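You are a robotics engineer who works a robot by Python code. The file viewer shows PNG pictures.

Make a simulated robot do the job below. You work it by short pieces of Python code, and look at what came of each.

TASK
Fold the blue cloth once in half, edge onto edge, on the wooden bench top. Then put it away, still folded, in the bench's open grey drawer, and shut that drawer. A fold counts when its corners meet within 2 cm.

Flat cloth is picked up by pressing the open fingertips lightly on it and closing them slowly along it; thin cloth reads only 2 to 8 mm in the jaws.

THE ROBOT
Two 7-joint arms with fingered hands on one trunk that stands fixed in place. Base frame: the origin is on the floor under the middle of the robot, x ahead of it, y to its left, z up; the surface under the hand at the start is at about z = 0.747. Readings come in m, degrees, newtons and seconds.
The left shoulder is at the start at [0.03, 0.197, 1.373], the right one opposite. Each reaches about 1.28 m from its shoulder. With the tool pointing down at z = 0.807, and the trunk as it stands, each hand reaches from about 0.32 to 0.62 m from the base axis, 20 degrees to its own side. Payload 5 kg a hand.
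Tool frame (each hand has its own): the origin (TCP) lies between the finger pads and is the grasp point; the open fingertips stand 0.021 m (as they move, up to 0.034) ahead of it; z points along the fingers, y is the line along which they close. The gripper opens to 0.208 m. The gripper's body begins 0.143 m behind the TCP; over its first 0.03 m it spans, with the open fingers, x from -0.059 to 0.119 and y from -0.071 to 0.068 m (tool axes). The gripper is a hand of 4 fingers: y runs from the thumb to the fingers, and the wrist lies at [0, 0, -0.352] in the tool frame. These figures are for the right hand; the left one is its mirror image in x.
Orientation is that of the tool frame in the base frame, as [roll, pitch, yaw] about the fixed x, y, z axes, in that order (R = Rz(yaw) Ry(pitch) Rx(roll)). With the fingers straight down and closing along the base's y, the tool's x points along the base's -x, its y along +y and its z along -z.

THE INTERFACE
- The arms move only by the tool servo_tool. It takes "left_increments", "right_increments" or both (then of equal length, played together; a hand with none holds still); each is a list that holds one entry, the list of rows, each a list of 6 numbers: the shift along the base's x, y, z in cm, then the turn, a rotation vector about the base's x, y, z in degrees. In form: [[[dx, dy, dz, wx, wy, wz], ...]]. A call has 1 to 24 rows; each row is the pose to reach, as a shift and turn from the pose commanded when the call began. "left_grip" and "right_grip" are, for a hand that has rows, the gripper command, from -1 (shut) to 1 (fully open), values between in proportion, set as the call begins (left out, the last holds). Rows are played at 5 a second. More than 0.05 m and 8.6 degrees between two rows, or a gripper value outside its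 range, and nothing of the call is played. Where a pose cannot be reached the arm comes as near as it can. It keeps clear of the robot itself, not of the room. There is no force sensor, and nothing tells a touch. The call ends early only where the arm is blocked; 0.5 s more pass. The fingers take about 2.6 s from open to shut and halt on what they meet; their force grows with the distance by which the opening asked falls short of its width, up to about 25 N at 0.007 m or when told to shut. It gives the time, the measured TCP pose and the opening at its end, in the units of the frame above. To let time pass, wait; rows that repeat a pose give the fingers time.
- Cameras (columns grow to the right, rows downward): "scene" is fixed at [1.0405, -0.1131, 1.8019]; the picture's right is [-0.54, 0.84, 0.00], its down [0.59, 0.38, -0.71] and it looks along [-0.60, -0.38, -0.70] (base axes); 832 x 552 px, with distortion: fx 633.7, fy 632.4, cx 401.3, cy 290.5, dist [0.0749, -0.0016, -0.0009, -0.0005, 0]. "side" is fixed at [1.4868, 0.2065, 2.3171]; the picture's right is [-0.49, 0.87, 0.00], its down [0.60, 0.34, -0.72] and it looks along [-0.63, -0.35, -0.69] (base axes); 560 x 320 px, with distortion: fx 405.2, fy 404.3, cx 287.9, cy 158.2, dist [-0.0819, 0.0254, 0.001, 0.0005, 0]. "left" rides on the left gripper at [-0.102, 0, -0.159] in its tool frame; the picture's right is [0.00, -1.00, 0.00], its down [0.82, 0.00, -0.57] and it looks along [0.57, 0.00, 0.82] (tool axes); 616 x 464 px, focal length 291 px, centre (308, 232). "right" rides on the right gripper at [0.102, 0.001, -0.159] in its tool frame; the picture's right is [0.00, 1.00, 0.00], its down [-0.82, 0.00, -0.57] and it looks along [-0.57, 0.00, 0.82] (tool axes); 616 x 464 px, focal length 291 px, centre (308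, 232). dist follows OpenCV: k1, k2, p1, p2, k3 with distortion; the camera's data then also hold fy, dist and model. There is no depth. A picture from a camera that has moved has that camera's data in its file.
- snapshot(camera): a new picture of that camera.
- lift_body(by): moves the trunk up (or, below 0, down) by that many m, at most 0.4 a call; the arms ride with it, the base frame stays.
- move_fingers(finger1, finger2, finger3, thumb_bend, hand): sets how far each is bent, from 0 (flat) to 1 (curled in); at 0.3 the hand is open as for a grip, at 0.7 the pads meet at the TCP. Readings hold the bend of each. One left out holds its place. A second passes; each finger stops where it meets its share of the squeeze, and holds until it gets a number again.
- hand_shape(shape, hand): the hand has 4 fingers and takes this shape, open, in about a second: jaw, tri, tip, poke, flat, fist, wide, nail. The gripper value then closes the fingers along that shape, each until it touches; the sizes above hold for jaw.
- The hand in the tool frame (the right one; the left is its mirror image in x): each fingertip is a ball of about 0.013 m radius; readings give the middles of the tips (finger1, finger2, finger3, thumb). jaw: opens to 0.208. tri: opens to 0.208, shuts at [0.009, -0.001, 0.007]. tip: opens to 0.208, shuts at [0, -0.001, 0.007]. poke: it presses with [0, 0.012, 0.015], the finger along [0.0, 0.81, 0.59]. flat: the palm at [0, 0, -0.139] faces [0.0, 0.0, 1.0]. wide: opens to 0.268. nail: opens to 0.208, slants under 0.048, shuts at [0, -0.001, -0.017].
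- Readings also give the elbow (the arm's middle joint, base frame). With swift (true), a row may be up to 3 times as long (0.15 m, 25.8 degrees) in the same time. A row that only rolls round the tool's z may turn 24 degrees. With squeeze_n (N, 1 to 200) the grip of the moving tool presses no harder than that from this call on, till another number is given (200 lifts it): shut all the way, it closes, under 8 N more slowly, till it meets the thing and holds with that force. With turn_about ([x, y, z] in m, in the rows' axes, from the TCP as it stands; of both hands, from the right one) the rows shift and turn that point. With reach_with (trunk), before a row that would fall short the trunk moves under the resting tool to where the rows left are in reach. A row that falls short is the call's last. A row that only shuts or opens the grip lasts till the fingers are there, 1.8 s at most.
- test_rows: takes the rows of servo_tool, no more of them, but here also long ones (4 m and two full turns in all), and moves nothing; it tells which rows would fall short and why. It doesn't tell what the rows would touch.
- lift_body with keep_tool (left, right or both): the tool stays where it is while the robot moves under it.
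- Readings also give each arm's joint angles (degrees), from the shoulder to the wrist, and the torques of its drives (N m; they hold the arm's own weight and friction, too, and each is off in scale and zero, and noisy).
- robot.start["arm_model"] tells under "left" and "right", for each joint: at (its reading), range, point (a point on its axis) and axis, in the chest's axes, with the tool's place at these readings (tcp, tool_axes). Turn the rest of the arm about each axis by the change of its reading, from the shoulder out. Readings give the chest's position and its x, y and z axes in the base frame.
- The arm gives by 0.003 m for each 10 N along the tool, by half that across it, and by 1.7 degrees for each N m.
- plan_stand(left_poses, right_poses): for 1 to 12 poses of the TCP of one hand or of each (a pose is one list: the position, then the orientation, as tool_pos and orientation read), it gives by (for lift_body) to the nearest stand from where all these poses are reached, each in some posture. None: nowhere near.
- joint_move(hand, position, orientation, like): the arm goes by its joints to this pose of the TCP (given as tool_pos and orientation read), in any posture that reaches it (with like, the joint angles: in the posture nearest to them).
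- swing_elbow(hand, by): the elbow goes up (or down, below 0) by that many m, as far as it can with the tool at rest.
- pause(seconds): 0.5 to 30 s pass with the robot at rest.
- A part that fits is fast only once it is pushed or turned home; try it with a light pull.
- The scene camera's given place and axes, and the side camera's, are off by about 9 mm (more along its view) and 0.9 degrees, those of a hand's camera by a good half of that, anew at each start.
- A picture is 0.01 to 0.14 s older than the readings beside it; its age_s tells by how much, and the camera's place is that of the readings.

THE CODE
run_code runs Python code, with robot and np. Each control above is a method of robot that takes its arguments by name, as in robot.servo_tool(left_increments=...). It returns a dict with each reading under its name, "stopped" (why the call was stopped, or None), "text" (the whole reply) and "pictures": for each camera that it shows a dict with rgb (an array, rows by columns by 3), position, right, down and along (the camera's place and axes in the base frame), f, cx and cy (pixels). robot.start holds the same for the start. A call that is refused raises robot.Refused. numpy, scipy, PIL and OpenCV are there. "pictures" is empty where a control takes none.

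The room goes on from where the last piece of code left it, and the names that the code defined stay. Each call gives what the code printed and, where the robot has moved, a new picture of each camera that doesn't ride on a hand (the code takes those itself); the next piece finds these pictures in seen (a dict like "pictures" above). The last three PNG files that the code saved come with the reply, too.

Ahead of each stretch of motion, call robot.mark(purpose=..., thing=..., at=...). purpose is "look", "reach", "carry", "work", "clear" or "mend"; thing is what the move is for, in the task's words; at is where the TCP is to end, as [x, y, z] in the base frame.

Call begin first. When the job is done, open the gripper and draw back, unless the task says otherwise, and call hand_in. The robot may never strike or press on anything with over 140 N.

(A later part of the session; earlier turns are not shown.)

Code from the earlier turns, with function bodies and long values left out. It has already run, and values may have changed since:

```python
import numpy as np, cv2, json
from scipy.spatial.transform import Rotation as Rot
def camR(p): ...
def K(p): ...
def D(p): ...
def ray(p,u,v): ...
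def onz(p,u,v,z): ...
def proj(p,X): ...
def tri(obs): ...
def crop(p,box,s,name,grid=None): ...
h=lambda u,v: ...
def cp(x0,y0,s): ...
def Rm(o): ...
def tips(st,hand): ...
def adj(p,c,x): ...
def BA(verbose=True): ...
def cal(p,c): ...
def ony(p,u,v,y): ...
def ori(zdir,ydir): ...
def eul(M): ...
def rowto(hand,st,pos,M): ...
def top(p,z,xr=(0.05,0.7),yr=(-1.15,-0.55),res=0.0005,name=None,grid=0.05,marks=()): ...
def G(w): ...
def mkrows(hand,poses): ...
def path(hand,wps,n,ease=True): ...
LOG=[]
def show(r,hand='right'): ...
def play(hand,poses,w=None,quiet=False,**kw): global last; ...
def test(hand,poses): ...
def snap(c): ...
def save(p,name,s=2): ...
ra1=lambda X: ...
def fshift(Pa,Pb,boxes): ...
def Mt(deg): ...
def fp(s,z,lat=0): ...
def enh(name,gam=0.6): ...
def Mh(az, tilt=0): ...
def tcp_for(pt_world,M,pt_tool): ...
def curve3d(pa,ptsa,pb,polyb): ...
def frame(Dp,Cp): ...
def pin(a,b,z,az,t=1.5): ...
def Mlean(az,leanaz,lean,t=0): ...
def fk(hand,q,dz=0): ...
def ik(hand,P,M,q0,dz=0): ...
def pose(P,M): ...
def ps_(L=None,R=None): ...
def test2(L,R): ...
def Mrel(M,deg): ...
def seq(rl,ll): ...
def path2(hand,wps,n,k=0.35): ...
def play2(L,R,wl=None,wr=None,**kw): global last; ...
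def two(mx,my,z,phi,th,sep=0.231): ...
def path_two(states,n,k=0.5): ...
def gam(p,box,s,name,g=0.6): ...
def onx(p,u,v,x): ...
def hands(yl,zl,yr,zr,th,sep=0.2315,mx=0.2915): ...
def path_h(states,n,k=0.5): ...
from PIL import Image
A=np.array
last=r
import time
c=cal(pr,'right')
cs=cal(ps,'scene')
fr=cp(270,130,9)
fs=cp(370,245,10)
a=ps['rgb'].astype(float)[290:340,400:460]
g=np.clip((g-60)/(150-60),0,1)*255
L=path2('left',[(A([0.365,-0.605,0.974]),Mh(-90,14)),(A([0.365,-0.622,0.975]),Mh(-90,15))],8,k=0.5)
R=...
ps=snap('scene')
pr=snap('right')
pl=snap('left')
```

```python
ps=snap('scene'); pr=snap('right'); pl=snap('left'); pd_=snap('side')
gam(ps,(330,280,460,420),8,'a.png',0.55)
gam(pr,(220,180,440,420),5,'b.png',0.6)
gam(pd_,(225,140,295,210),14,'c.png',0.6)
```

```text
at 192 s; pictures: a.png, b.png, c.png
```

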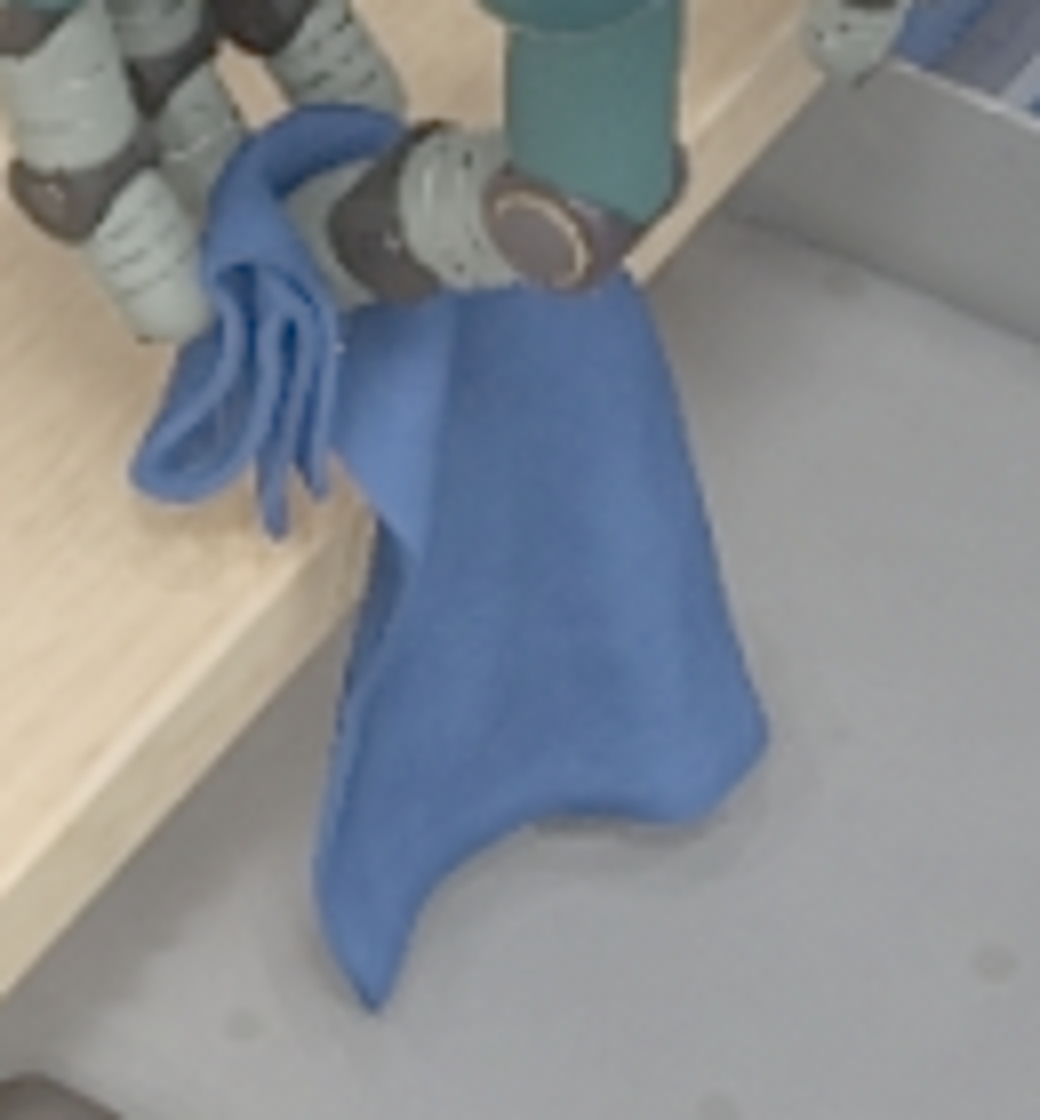

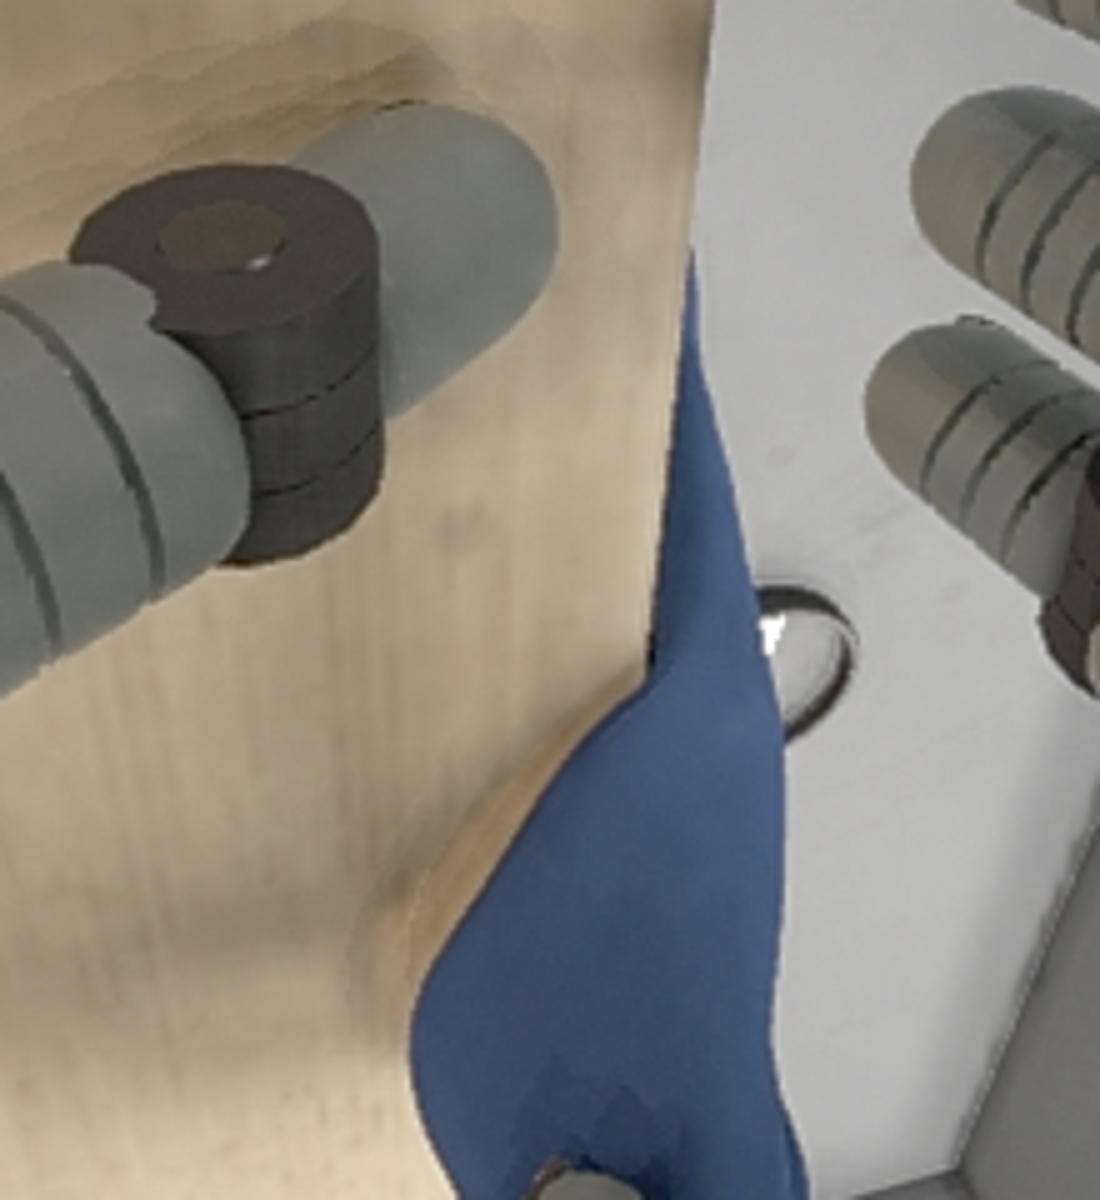

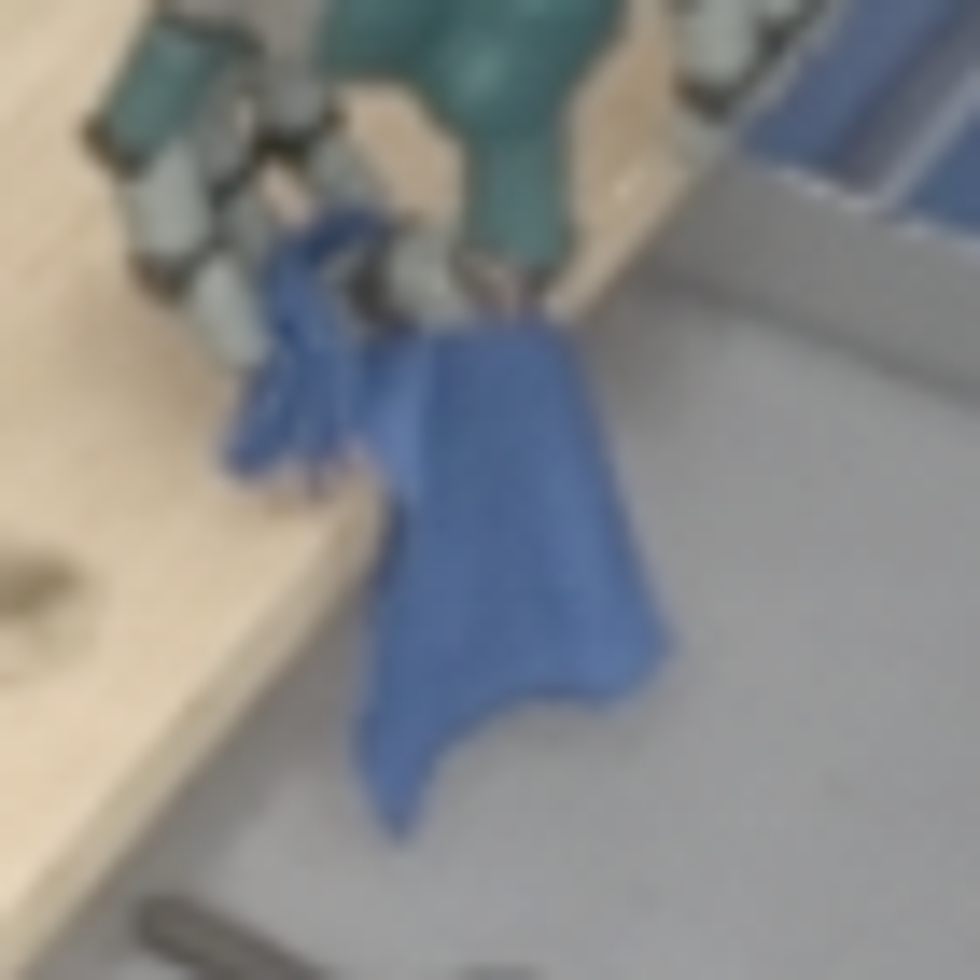

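```python
cs=cal(ps,'scene'); fs=cp(330,280,8)
for y in (-0.6,-0.585,-0.57):
    print(y,'B',ony(cs,*fs(375,1010),y),'crease corner',ony(cs,*fs(765,740),y),'mid',ony(cs,*fs(700,820),y))
print('floor B',onz(cs,*fs(375,1010),0.755))
for hd in ('left','right'):
    print(hd,[ (j['range']) for j in robot.start['arm_model'][hd]['joints']] if 'joints' in robot.start['arm_model'][hd] else robot.start['arm_model'][hd])
L=path2('left',[(A([0.36,-0.60,1.02]),Mh(-90,13)),(A([0.31,-0.53,1.045]),Mh(-90,8)),(A([0.20,-0.455,1.03]),Mh(-90,4))],18)
R=path2('right',[(A([0.155,-0.665,0.96]),Mh(95,10)),(A([0.12,-0.74,1.03]),Mh(150,0))],18)
test2(L,R)
```

```text
-0.6 B [ 0.3805 -0.6     0.7031] crease corner [ 0.1772 -0.6     0.6069] mid [ 0.2145 -0.6     0.6077]
-0.585 B [ 0.4006 -0.585   0.7371] crease corner [ 0.2037 -0.585   0.6439] mid [ 0.2398 -0.585   0.6447]
-0.57 B [ 0.4208 -0.57    0.7711] crease corner [ 0.2302 -0.57    0.6809] mid [ 0.2651 -0.57    0.6817]
floor B [ 0.4113 -0.5771  0.755 ]
left {'at': [-39.78, 49.61, -19.38, 95.91, -4.71, 45.03, 119.37], 'range': [[-129.0, 129.0], [-84.0, 118.0], [-147.0, 147.0], [2.0, 147.0], [-164.0, 164.0], [-115.0, 115.0], [-172.0, 172.0]], 'point': [[0.0259, 0.1385, -0.1657], [0.0254, 0.1999, 0.0014], [0.109, 0.1664, 0.1131], [0.3336, 0.0719, 0.3468], [0.4493, 0.0108, 0.2782], [0.6357, -0.0941, 0.0674], [0.6361, -0.0944, -0.0026]], 'axis': [[-0.0032, 0.345, 0.9386], [0.6407, 0.7214, -0.263], [-0.5827, 0.2338, -0.7783], [0.4384, 0.8968, -0.0589], [-0.6207, 0.3495, 0.7019], [0.4904, 0.8715, -0.0004], [-0.0058, 0.0037, 1.0]], 'slides': [False, False, False, False, False, False, False], 'tcp': [0.6378, -0.0954, -0.2847], 'tool_axes': [[-1.0, 0.0, -0.0058], [0.0, 1.0, -0.0037], [0.0058, -0.0037, -1.0]]}
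right {'at': [32.74, 11.09, 1.05, 112.02, -23.27, 48.27, -107.45], 'range': [[-129.0, 129.0], [-84.0, 118.0], [-147.0, 147.0], [2.0, 147.0], [-164.0, 164.0], [-115.0, 115.0], [-172.0, 172.0]], 'point': [[0.0259, -0.1331, -0.1651], [0.0254, -0.1938, 0.0022], [0.0482, -0.2558, 0.1296], [0.1374, -0.4186, 0.4117], [0.2584, -0.4746, 0.3481], [0.4734, -0.5426, 0.1497], [0.4738, -0.5428, 0.0797]], 'axis': [[0.0032, 0.3408, -0.9401], [0.5398, 0.7908, 0.2885], [0.1588, -0.4322, 0.8877], [0.5246, 0.7986, 0.295], [0.7158, -0.2262, -0.6606], [0.2999, 0.954, -0.0016], [0.0058, -0.0035, -1.0]], 'slides': [False, False, False, False, False, False, False], 'tcp': [0.4754, -0.5438, -0.2025], 'tool_axes': [[-1.0, 0.0, -0.0058], [0.0, 1.0, -0.0036], [0.0058, -0.0035, -1.0]]}
every row is in reach
left fingertips at the last pose, as now bent (base frame): [[0.161, -0.464, 1.025], [0.198, -0.477, 1.022], [0.235, -0.465, 1.025], [0.198, -0.443, 1.026]]
right fingertips at the last pose, as now bent (base frame): [[0.039, -0.733, 1.023], [0.058, -0.701, 1.022], [0.076, -0.669, 1.023], [0.121, -0.738, 1.032]]
at 192 s; pictures: scene, side
```

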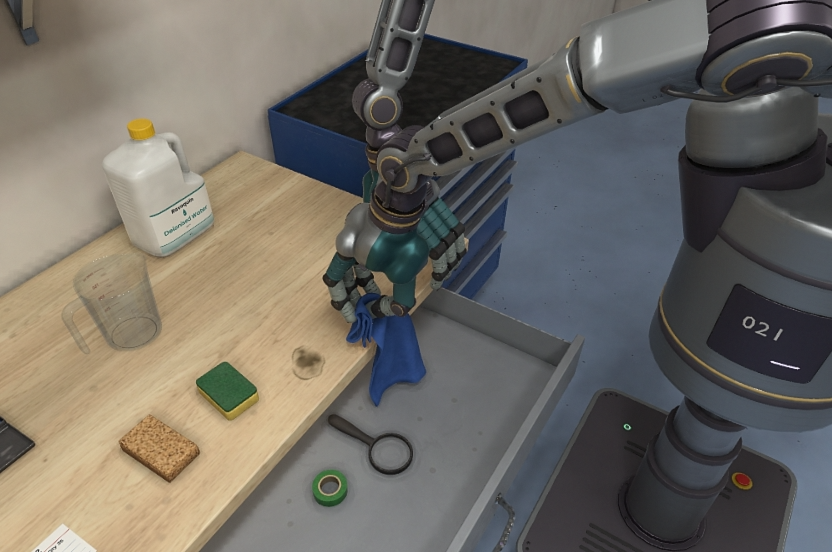

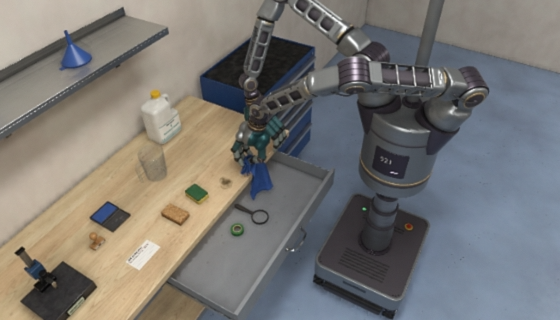

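```python
L=path2('left',[(A([0.362,-0.605,1.02]),Mh(-90,13)),(A([0.32,-0.54,1.05]),Mh(-90,8)),(A([0.205,-0.455,1.035]),Mh(-90,4))],20,k=0.8)
R=path2('right',[(A([0.158,-0.665,0.96]),Mh(95,10)),(A([0.14,-0.735,1.03]),Mh(150,0))],12)
R=R+[R[-1]]*8
test2(L,R)
robot.mark(purpose='mend',thing='blue cloth',at=[0.205,-0.455,1.035])
r=play2(L,R)
time.sleep(1.5)
ps=snap('scene'); pr=snap('right'); pl=snap('left'); pd_=snap('side')
save(pr,'a.png',2)
gam(ps,(380,170,600,420),4,'b.png',0.65)
save(pl,'c.png',2)
```

```text
every row is in reach
left fingertips at the last pose, as now bent (base frame): [[0.166, -0.464, 1.03], [0.203, -0.477, 1.027], [0.24, -0.465, 1.03], [0.203, -0.443, 1.031]]
right fingertips at the last pose, as now bent (base frame): [[0.059, -0.728, 1.023], [0.078, -0.696, 1.022], [0.096, -0.664, 1.023], [0.141, -0.733, 1.032]]
t 197.0 stopped None pos [0.2021, -0.4545, 1.0359] cmd [ 0.205 -0.455  1.035] ori [176.2, 0.2, 0.2] w 0.0025
  tips [[-0.0368, 0.0084, 0.0056], [0.0007, 0.0224, 0.0097], [0.0375, 0.0087, 0.0063], [0.0004, -0.0122, 0.0034]] bend [0.71, 0.66, 0.71, 0.71] tipz [1.031  1.0277 1.0301 1.0317]
  q [-57.6, 69.6, 18.5, 101.6, -45.3, 34.1, 20.0] tau [-4.34, -42.06, 8.44, -12.29, -0.51, -0.37, 0.35] elbow [0.2659, -0.1328, 1.7176] chest [0.0009, -0.0061, 1.4602]
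t 197.0 stopped None pos [0.1404, -0.7326, 1.0319] cmd [ 0.14  -0.735  1.03 ] ori [-180.0, 0.1, -119.9] w 0.0671
  tips [[0.0378, 0.0715, 0.0079], [-0.0006, 0.0724, 0.0087], [-0.037, 0.0717, 0.0076], [-0.0003, -0.0015, -0.0008]] bend [0.47, 0.47, 0.47, 0.76] tipz [1.0239 1.0232 1.0244 1.0327]
  q [126.6, 37.8, 62.0, 118.3, -68.1, 40.4, -172.5] tau [1.18, -36.78, 14.27, -6.12, 0.02, 0.44, 0.02] elbow [-0.1225, -0.5746, 1.7151] chest [0.0009, -0.0061, 1.4602]
at 197 s; pictures: scene, side, a.png, b.png, c.png
```

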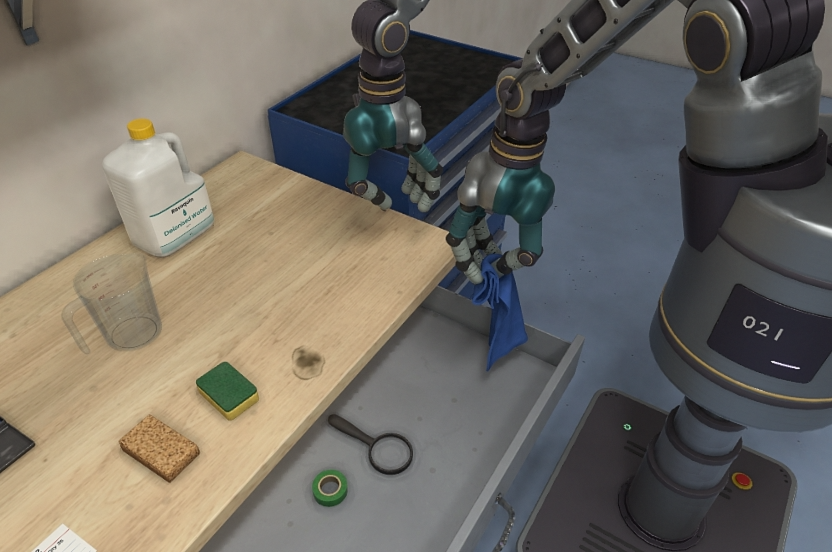

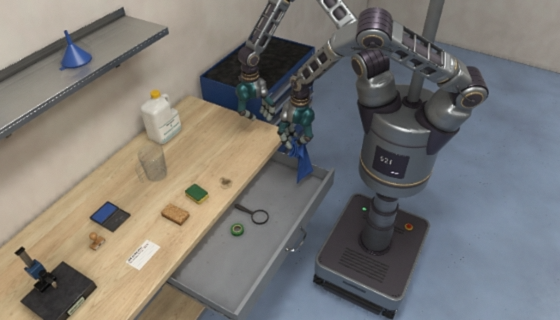

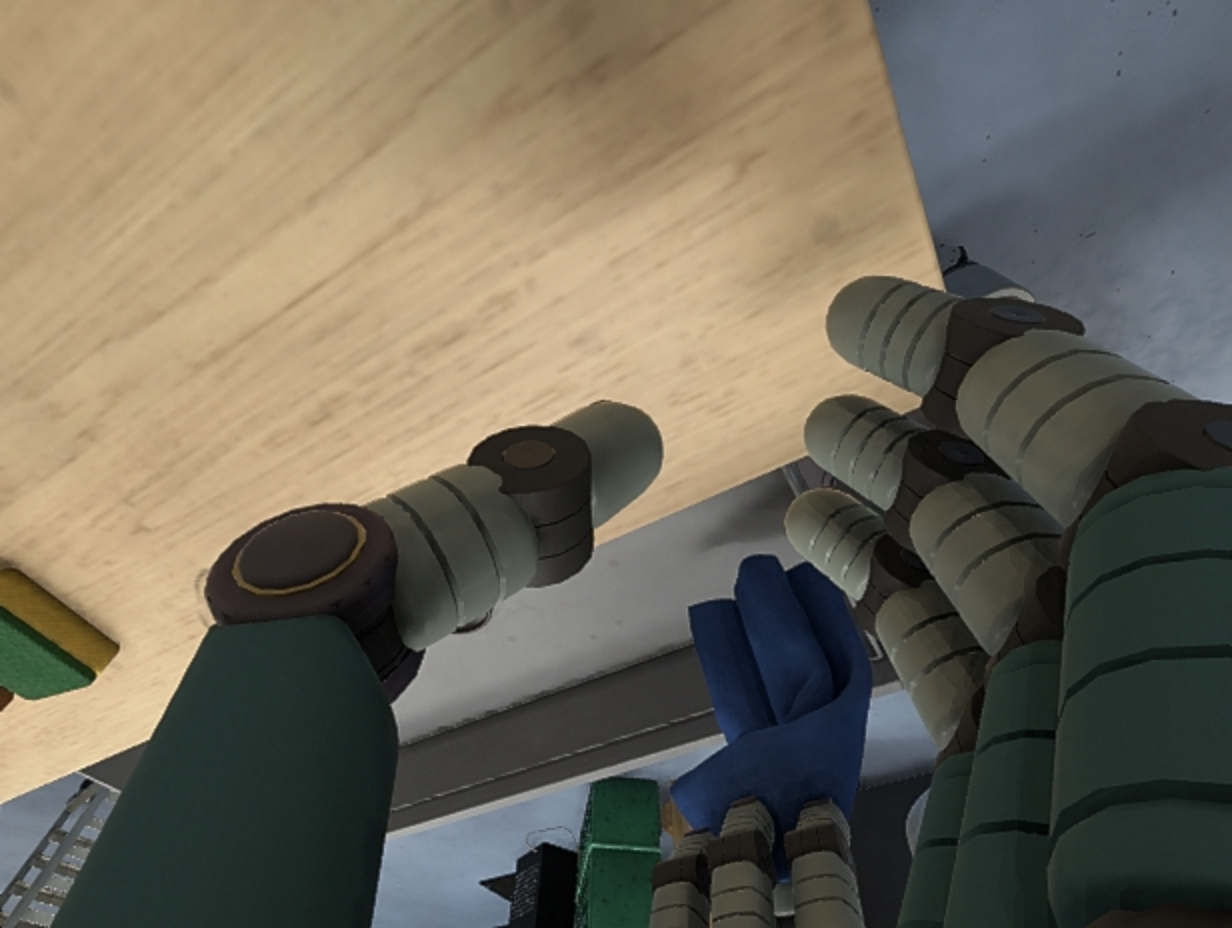

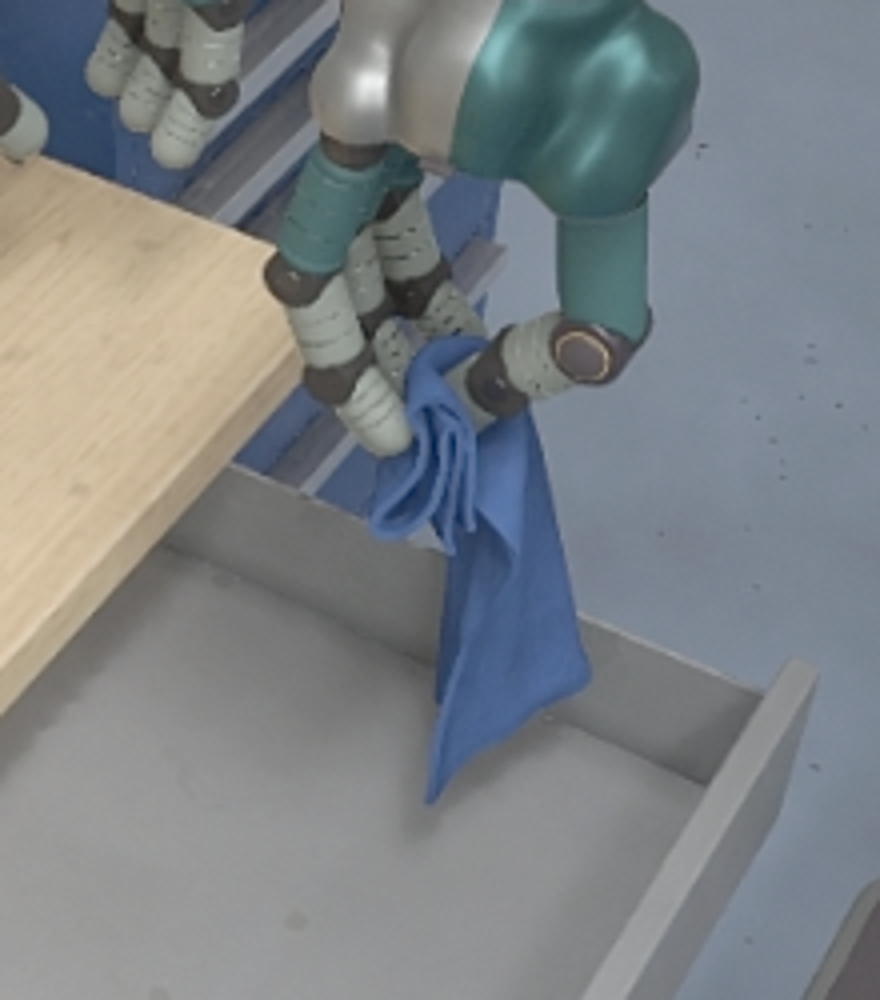

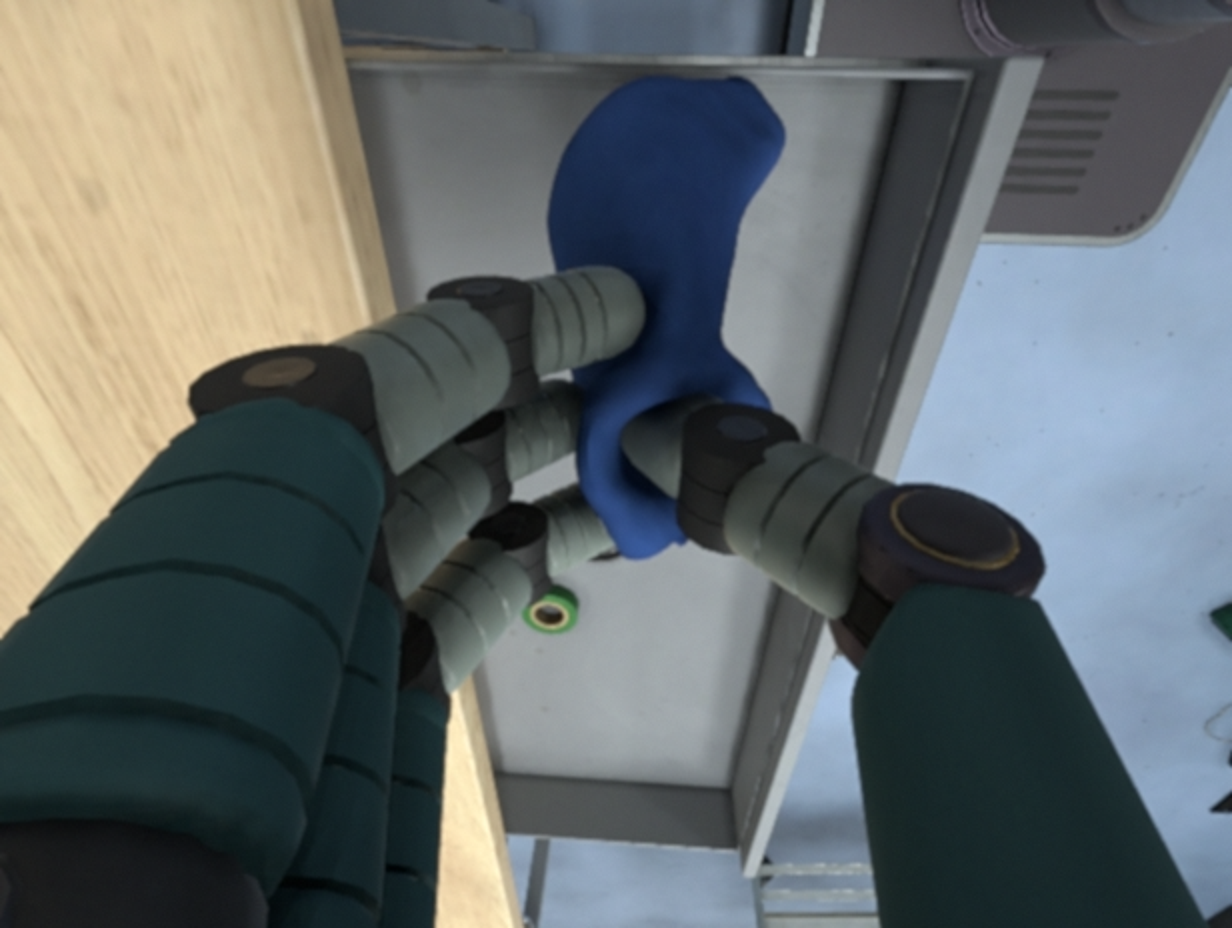

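```python
ps=snap('scene'); pr=snap('right'); pl=snap('left'); pd_=snap('side')
im=pr['rgb'][260:430,320:450].astype(float)
im=(255*(im/255)**0.5).astype('uint8')
Image.fromarray(im).rotate(180).resize((130*7,170*7),Image.BICUBIC).save('a.png')
gam(ps,(460,245,545,380),9,'b.png',0.55)
gam(pl,(260,20,410,220),6,'c.png',0.5)
```

```text
at 197 s; pictures: a.png, b.png, c.png
```

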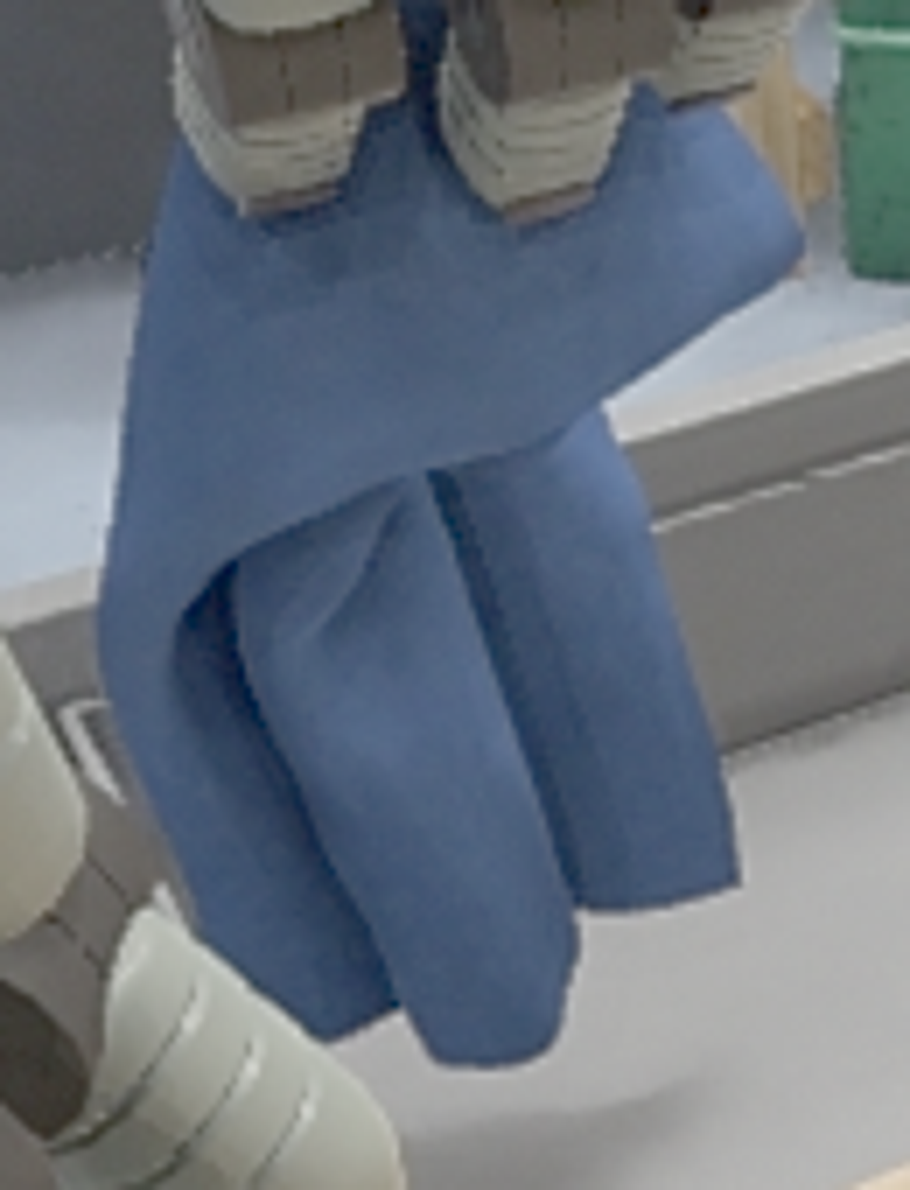

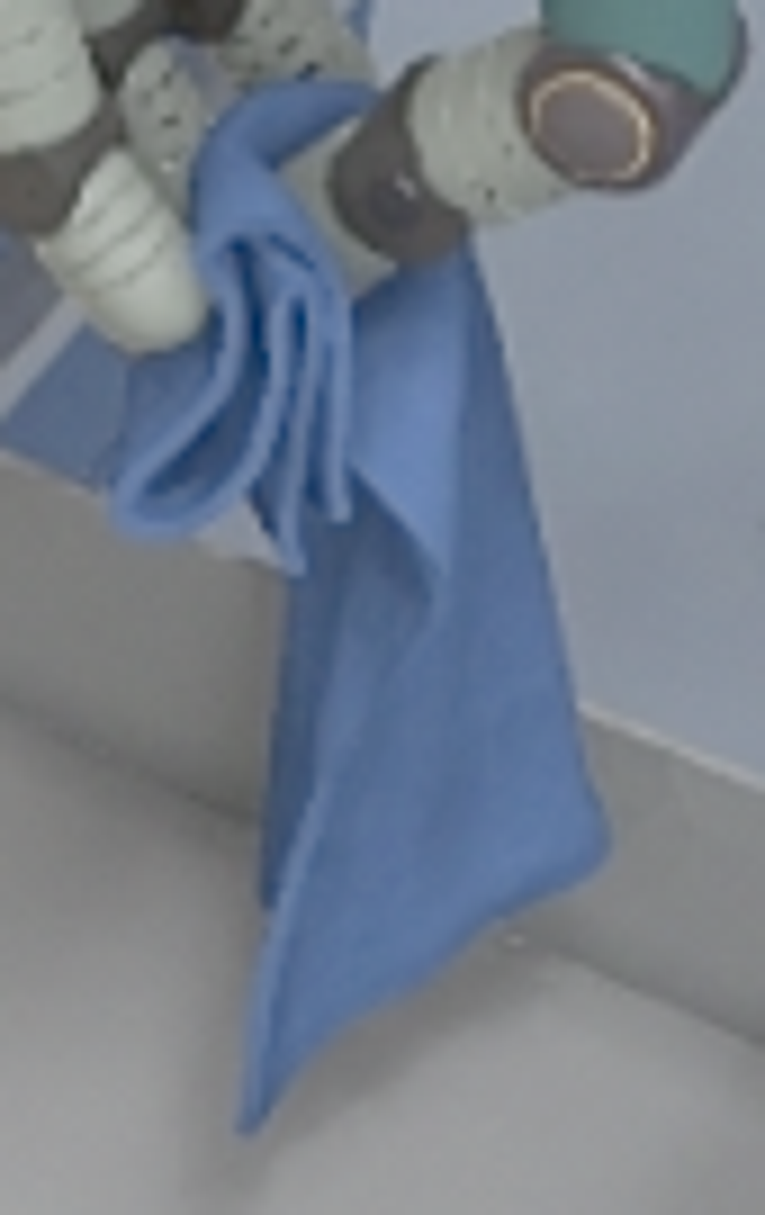

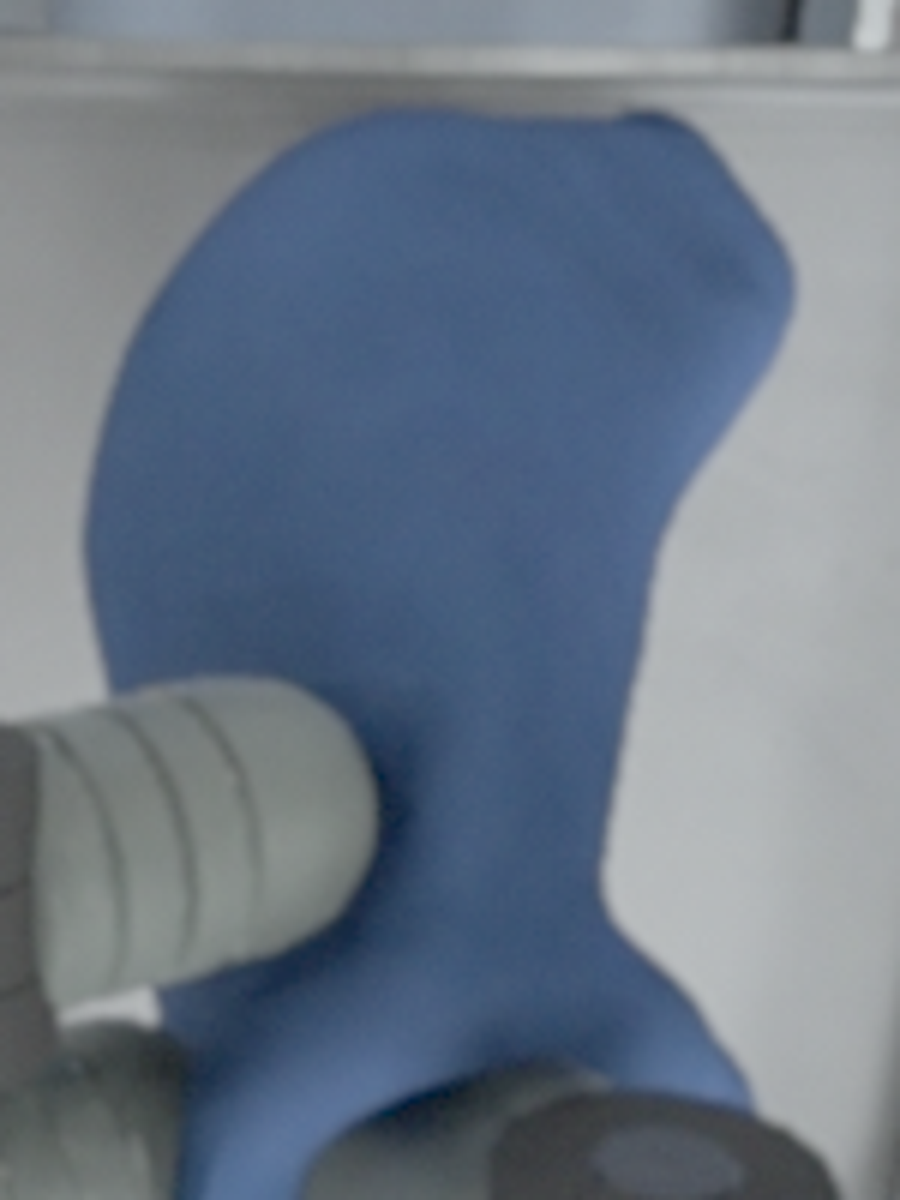

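```python
def avg(c,n=8):
    P=[snap(c) for _ in range(n)]
    p=dict(P[-1]); p['rgbf']=np.mean([q['rgb'].astype(float) for q in P],0); p['rgb']=p['rgbf'].round().astype('uint8'); return p
def enh(p,box,s,name,lo=None,hi=None,rot=0,ch=2):
    a=p.get('rgbf',p['rgb'].astype(float))[box[1]:box[3],box[0]:box[2]]
    m=(a[...,2]>a[...,0]*1.5)
    g=a[...,ch]
    lo=np.percentile(g[m],0.5) if lo is None else lo; hi=np.percentile(g[m],99.5) if hi is None else hi
    g=cv2.resize(g.astype('f4'),None,fx=s,fy=s,interpolation=cv2.INTER_CUBIC)
    mm=cv2.resize((a[...,2]-1.5*a[...,0]).astype('f4'),None,fx=s,fy=s,interpolation=cv2.INTER_CUBIC)>0
    g=np.clip((g-lo)/(hi-lo),0,1)*255
    o=np.dstack([g,g,g]); o[~mm]=o[~mm]*np.array([1,.8,.4])*0.6+np.array([90,60,0])
    Image.fromarray(o.clip(0,255).astype('uint8')).rotate(rot).save(name)
pr=avg('right'); ps=avg('scene'); pl=avg('left')
enh(pr,(320,260,450,430),7,'a.png',rot=180)
enh(ps,(460,245,545,380),9,'b.png')
enh(pl,(260,20,410,220),6,'c.png')
c=cal(pr,'right'); cs=cal(ps,'scene')
fr=lambda u,v:(450-(u+.5)/7-.5,430-(v+.5)/7-.5); fs=cp(460,245,9)
print('B',tri([(c,*fr(740,885)),(cs,*fs(245,1135))]))
print('hemfold',tri([(c,*fr(640,490)),(cs,*fs(440,600))]))
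print('crease end',tri([(c,*fr(803,245)),(cs,*fs(115,520))]))
print('far crease',tri([(c,*fr(330,1040)),(cs,*fs(610,840))]))
for y in (-0.48,-0.46,-0.44,-0.42): print(y,'tube bottom',ony(c,*fr(490,1065),y),'crease c',ony(c,*fr(330,1040),y),'groove',ony(c,*fr(580,905),y))
```

```text
B (array([ 0.2482, -0.4162,  0.8068]), [0.0012, 0.0012])
hemfold (array([ 0.2196, -0.4161,  0.9397]), [0.0171, 0.0171])
crease end (array([ 0.2603, -0.4577,  0.9885]), [0.0019, 0.0019])
far crease (array([ 0.126 , -0.3933,  0.7966]), [0.0111, 0.0111])
-0.48 tube bottom [ 0.1566 -0.48    0.8431] crease c [ 0.1252 -0.48    0.8668] groove [ 0.1846 -0.48    0.8781]
-0.46 tube bottom [ 0.1605 -0.46    0.823 ] crease c [ 0.1273 -0.46    0.8481] groove [ 0.1902 -0.46    0.86  ]
-0.44 tube bottom [ 0.1645 -0.44    0.8028] crease c [ 0.1294 -0.44    0.8294] groove [ 0.1959 -0.44    0.842 ]
-0.42 tube bottom [ 0.1685 -0.42    0.7827] crease c [ 0.1315 -0.42    0.8107] groove [ 0.2015 -0.42    0.824 ]
at 197 s; pictures: a.png, b.png, c.png
```

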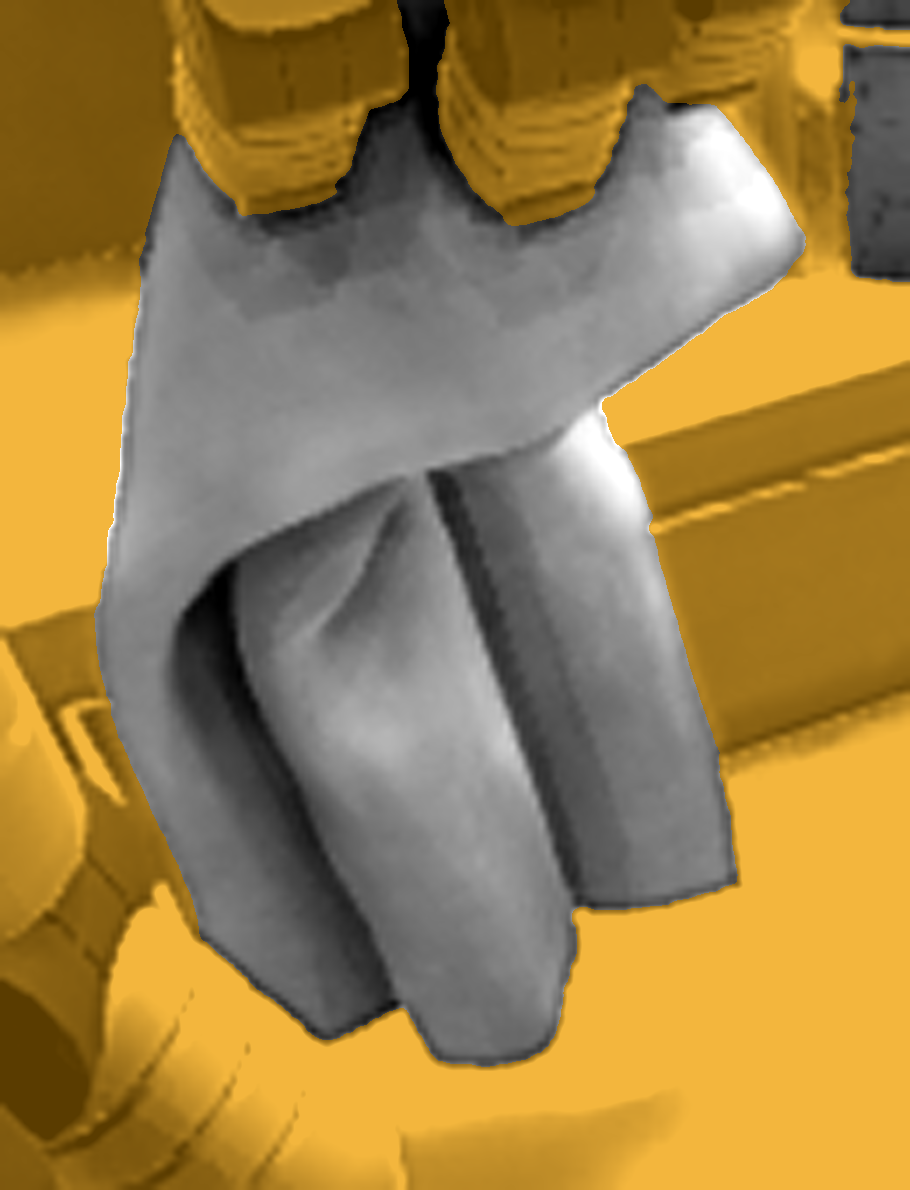

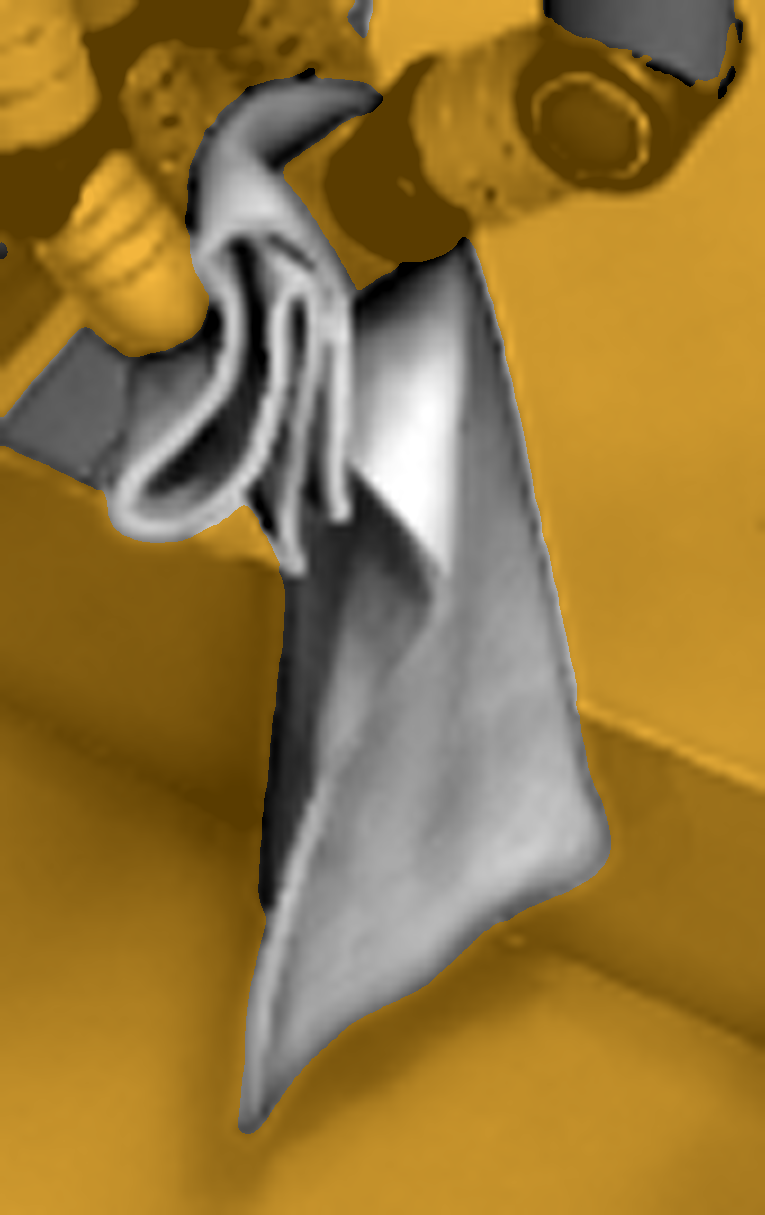

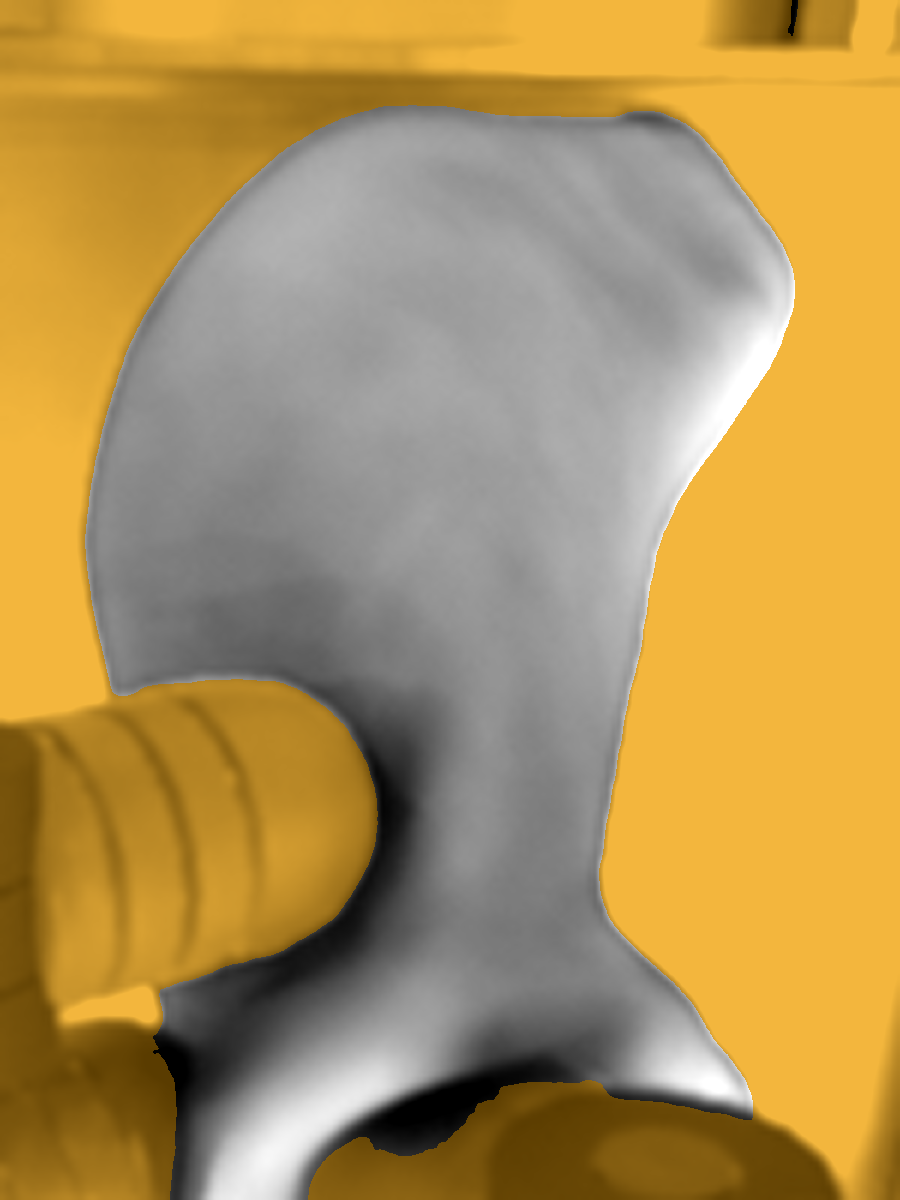

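```python
def Ry(a): return Rot.from_euler('y',a,degrees=True).as_matrix()
def Rz(a): return Rot.from_euler('z',a,degrees=True).as_matrix()
def Rx(a): return Rot.from_euler('x',a,degrees=True).as_matrix()
for tilt,P in ((75,[0.47,-0.46,1.21]),(75,[0.50,-0.46,1.23]),(85,[0.50,-0.46,1.23])):
    M=Ry(-tilt)@Mh(-90,4)
    L=path2('left',[(A(P),M)],20,k=0.8)
    print(tilt,P,M[:,2]); test('left',L)
    print(ik('left',A(P),M,last['left_joint angles'],0.09))
```

```text
75 [0.47, -0.46, 1.21] [ 0.9636 -0.0698 -0.2582]
every row is in reach
left fingertips at the last pose, as now bent (base frame): [[0.464, -0.469, 1.173], [0.477, -0.482, 1.208], [0.483, -0.469, 1.245], [0.473, -0.448, 1.209]]
(array([-89.8152,  77.5858, -11.7368,  99.6629, -89.9737,  63.0229,  67.2524]), np.float64(0.0029130805891361493))
75 [0.5, -0.46, 1.23] [ 0.9636 -0.0698 -0.2582]
every row is in reach
left fingertips at the last pose, as now bent (base frame): [[0.494, -0.469, 1.193], [0.507, -0.482, 1.228], [0.513, -0.469, 1.265], [0.503, -0.448, 1.229]]
(array([-86.8321,  75.658 , -11.9064,  99.5444, -92.5882,  62.6832,  65.6758]), np.float64(0.0029732344499841467))
85 [0.5, -0.46, 1.23] [ 0.9938 -0.0698 -0.0869]
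every row is in reach
left fingertips at the last pose, as now bent (base frame): [[0.5, -0.469, 1.193], [0.507, -0.482, 1.23], [0.507, -0.469, 1.267], [0.503, -0.448, 1.23]]
(array([-91.6951,  82.9023, -16.1464,  97.1161, -92.4922,  67.8941,  70.6913]), np.float64(0.002873133548947331))
at 197 s; pictures: scene, side
```

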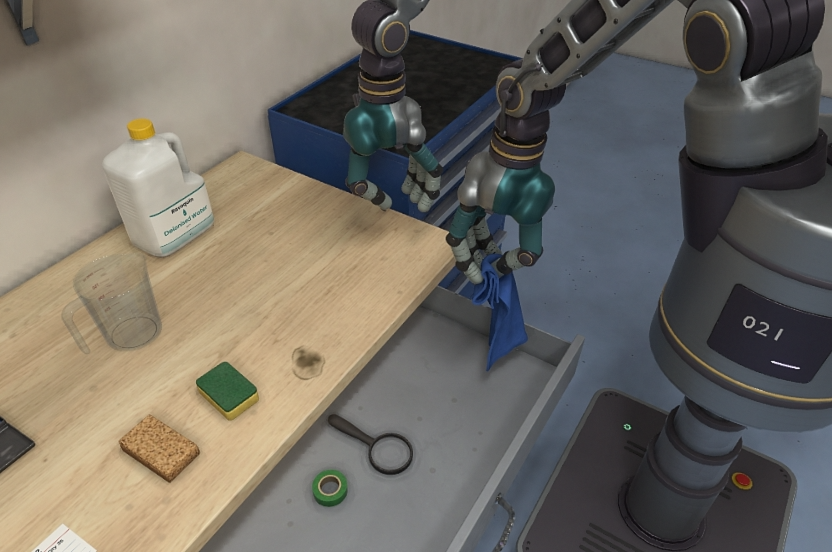

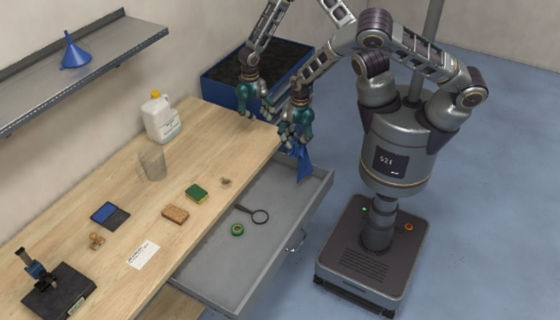

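```python
M=Ry(-75)@Mh(-90,4)
L=path2('left',[(A([0.47,-0.46,1.21]),M)],18,k=0.8)
robot.mark(purpose='mend',thing='blue cloth',at=[0.47,-0.46,1.21])
r=play('left',L)
time.sleep(2.5)
ps=snap('scene'); pr=snap('right'); pl=snap('left'); pd_=snap('side')
save(pr,'a.png',2)
gam(ps,(320,220,520,440),5,'b.png',0.65)
save(pl,'c.png',2)
```

```text
t 201.9 stopped None pos [0.4683, -0.4609, 1.2104] cmd [ 0.47 -0.46  1.21] ori [176.4, -74.7, -0.3] w 0.0025
  tips [[-0.0372, 0.0088, 0.0054], [0.0007, 0.0224, 0.0097], [0.0368, 0.0079, 0.0055], [0.0004, -0.0122, 0.0034]] bend [0.71, 0.66, 0.71, 0.71] tipz [1.1732 1.2089 1.2446 1.2097]
  q [-83.8, 75.7, -4.7, 100.9, -94.9, 69.5, 67.3] tau [-0.68, -44.07, -7.59, -13.4, -2.31, 5.26, 0.33] elbow [0.0871, -0.2206, 1.6956] chest [0.0005, -0.0065, 1.4605]
at 203 s; pictures: scene, side, a.png, b.png, c.png
```

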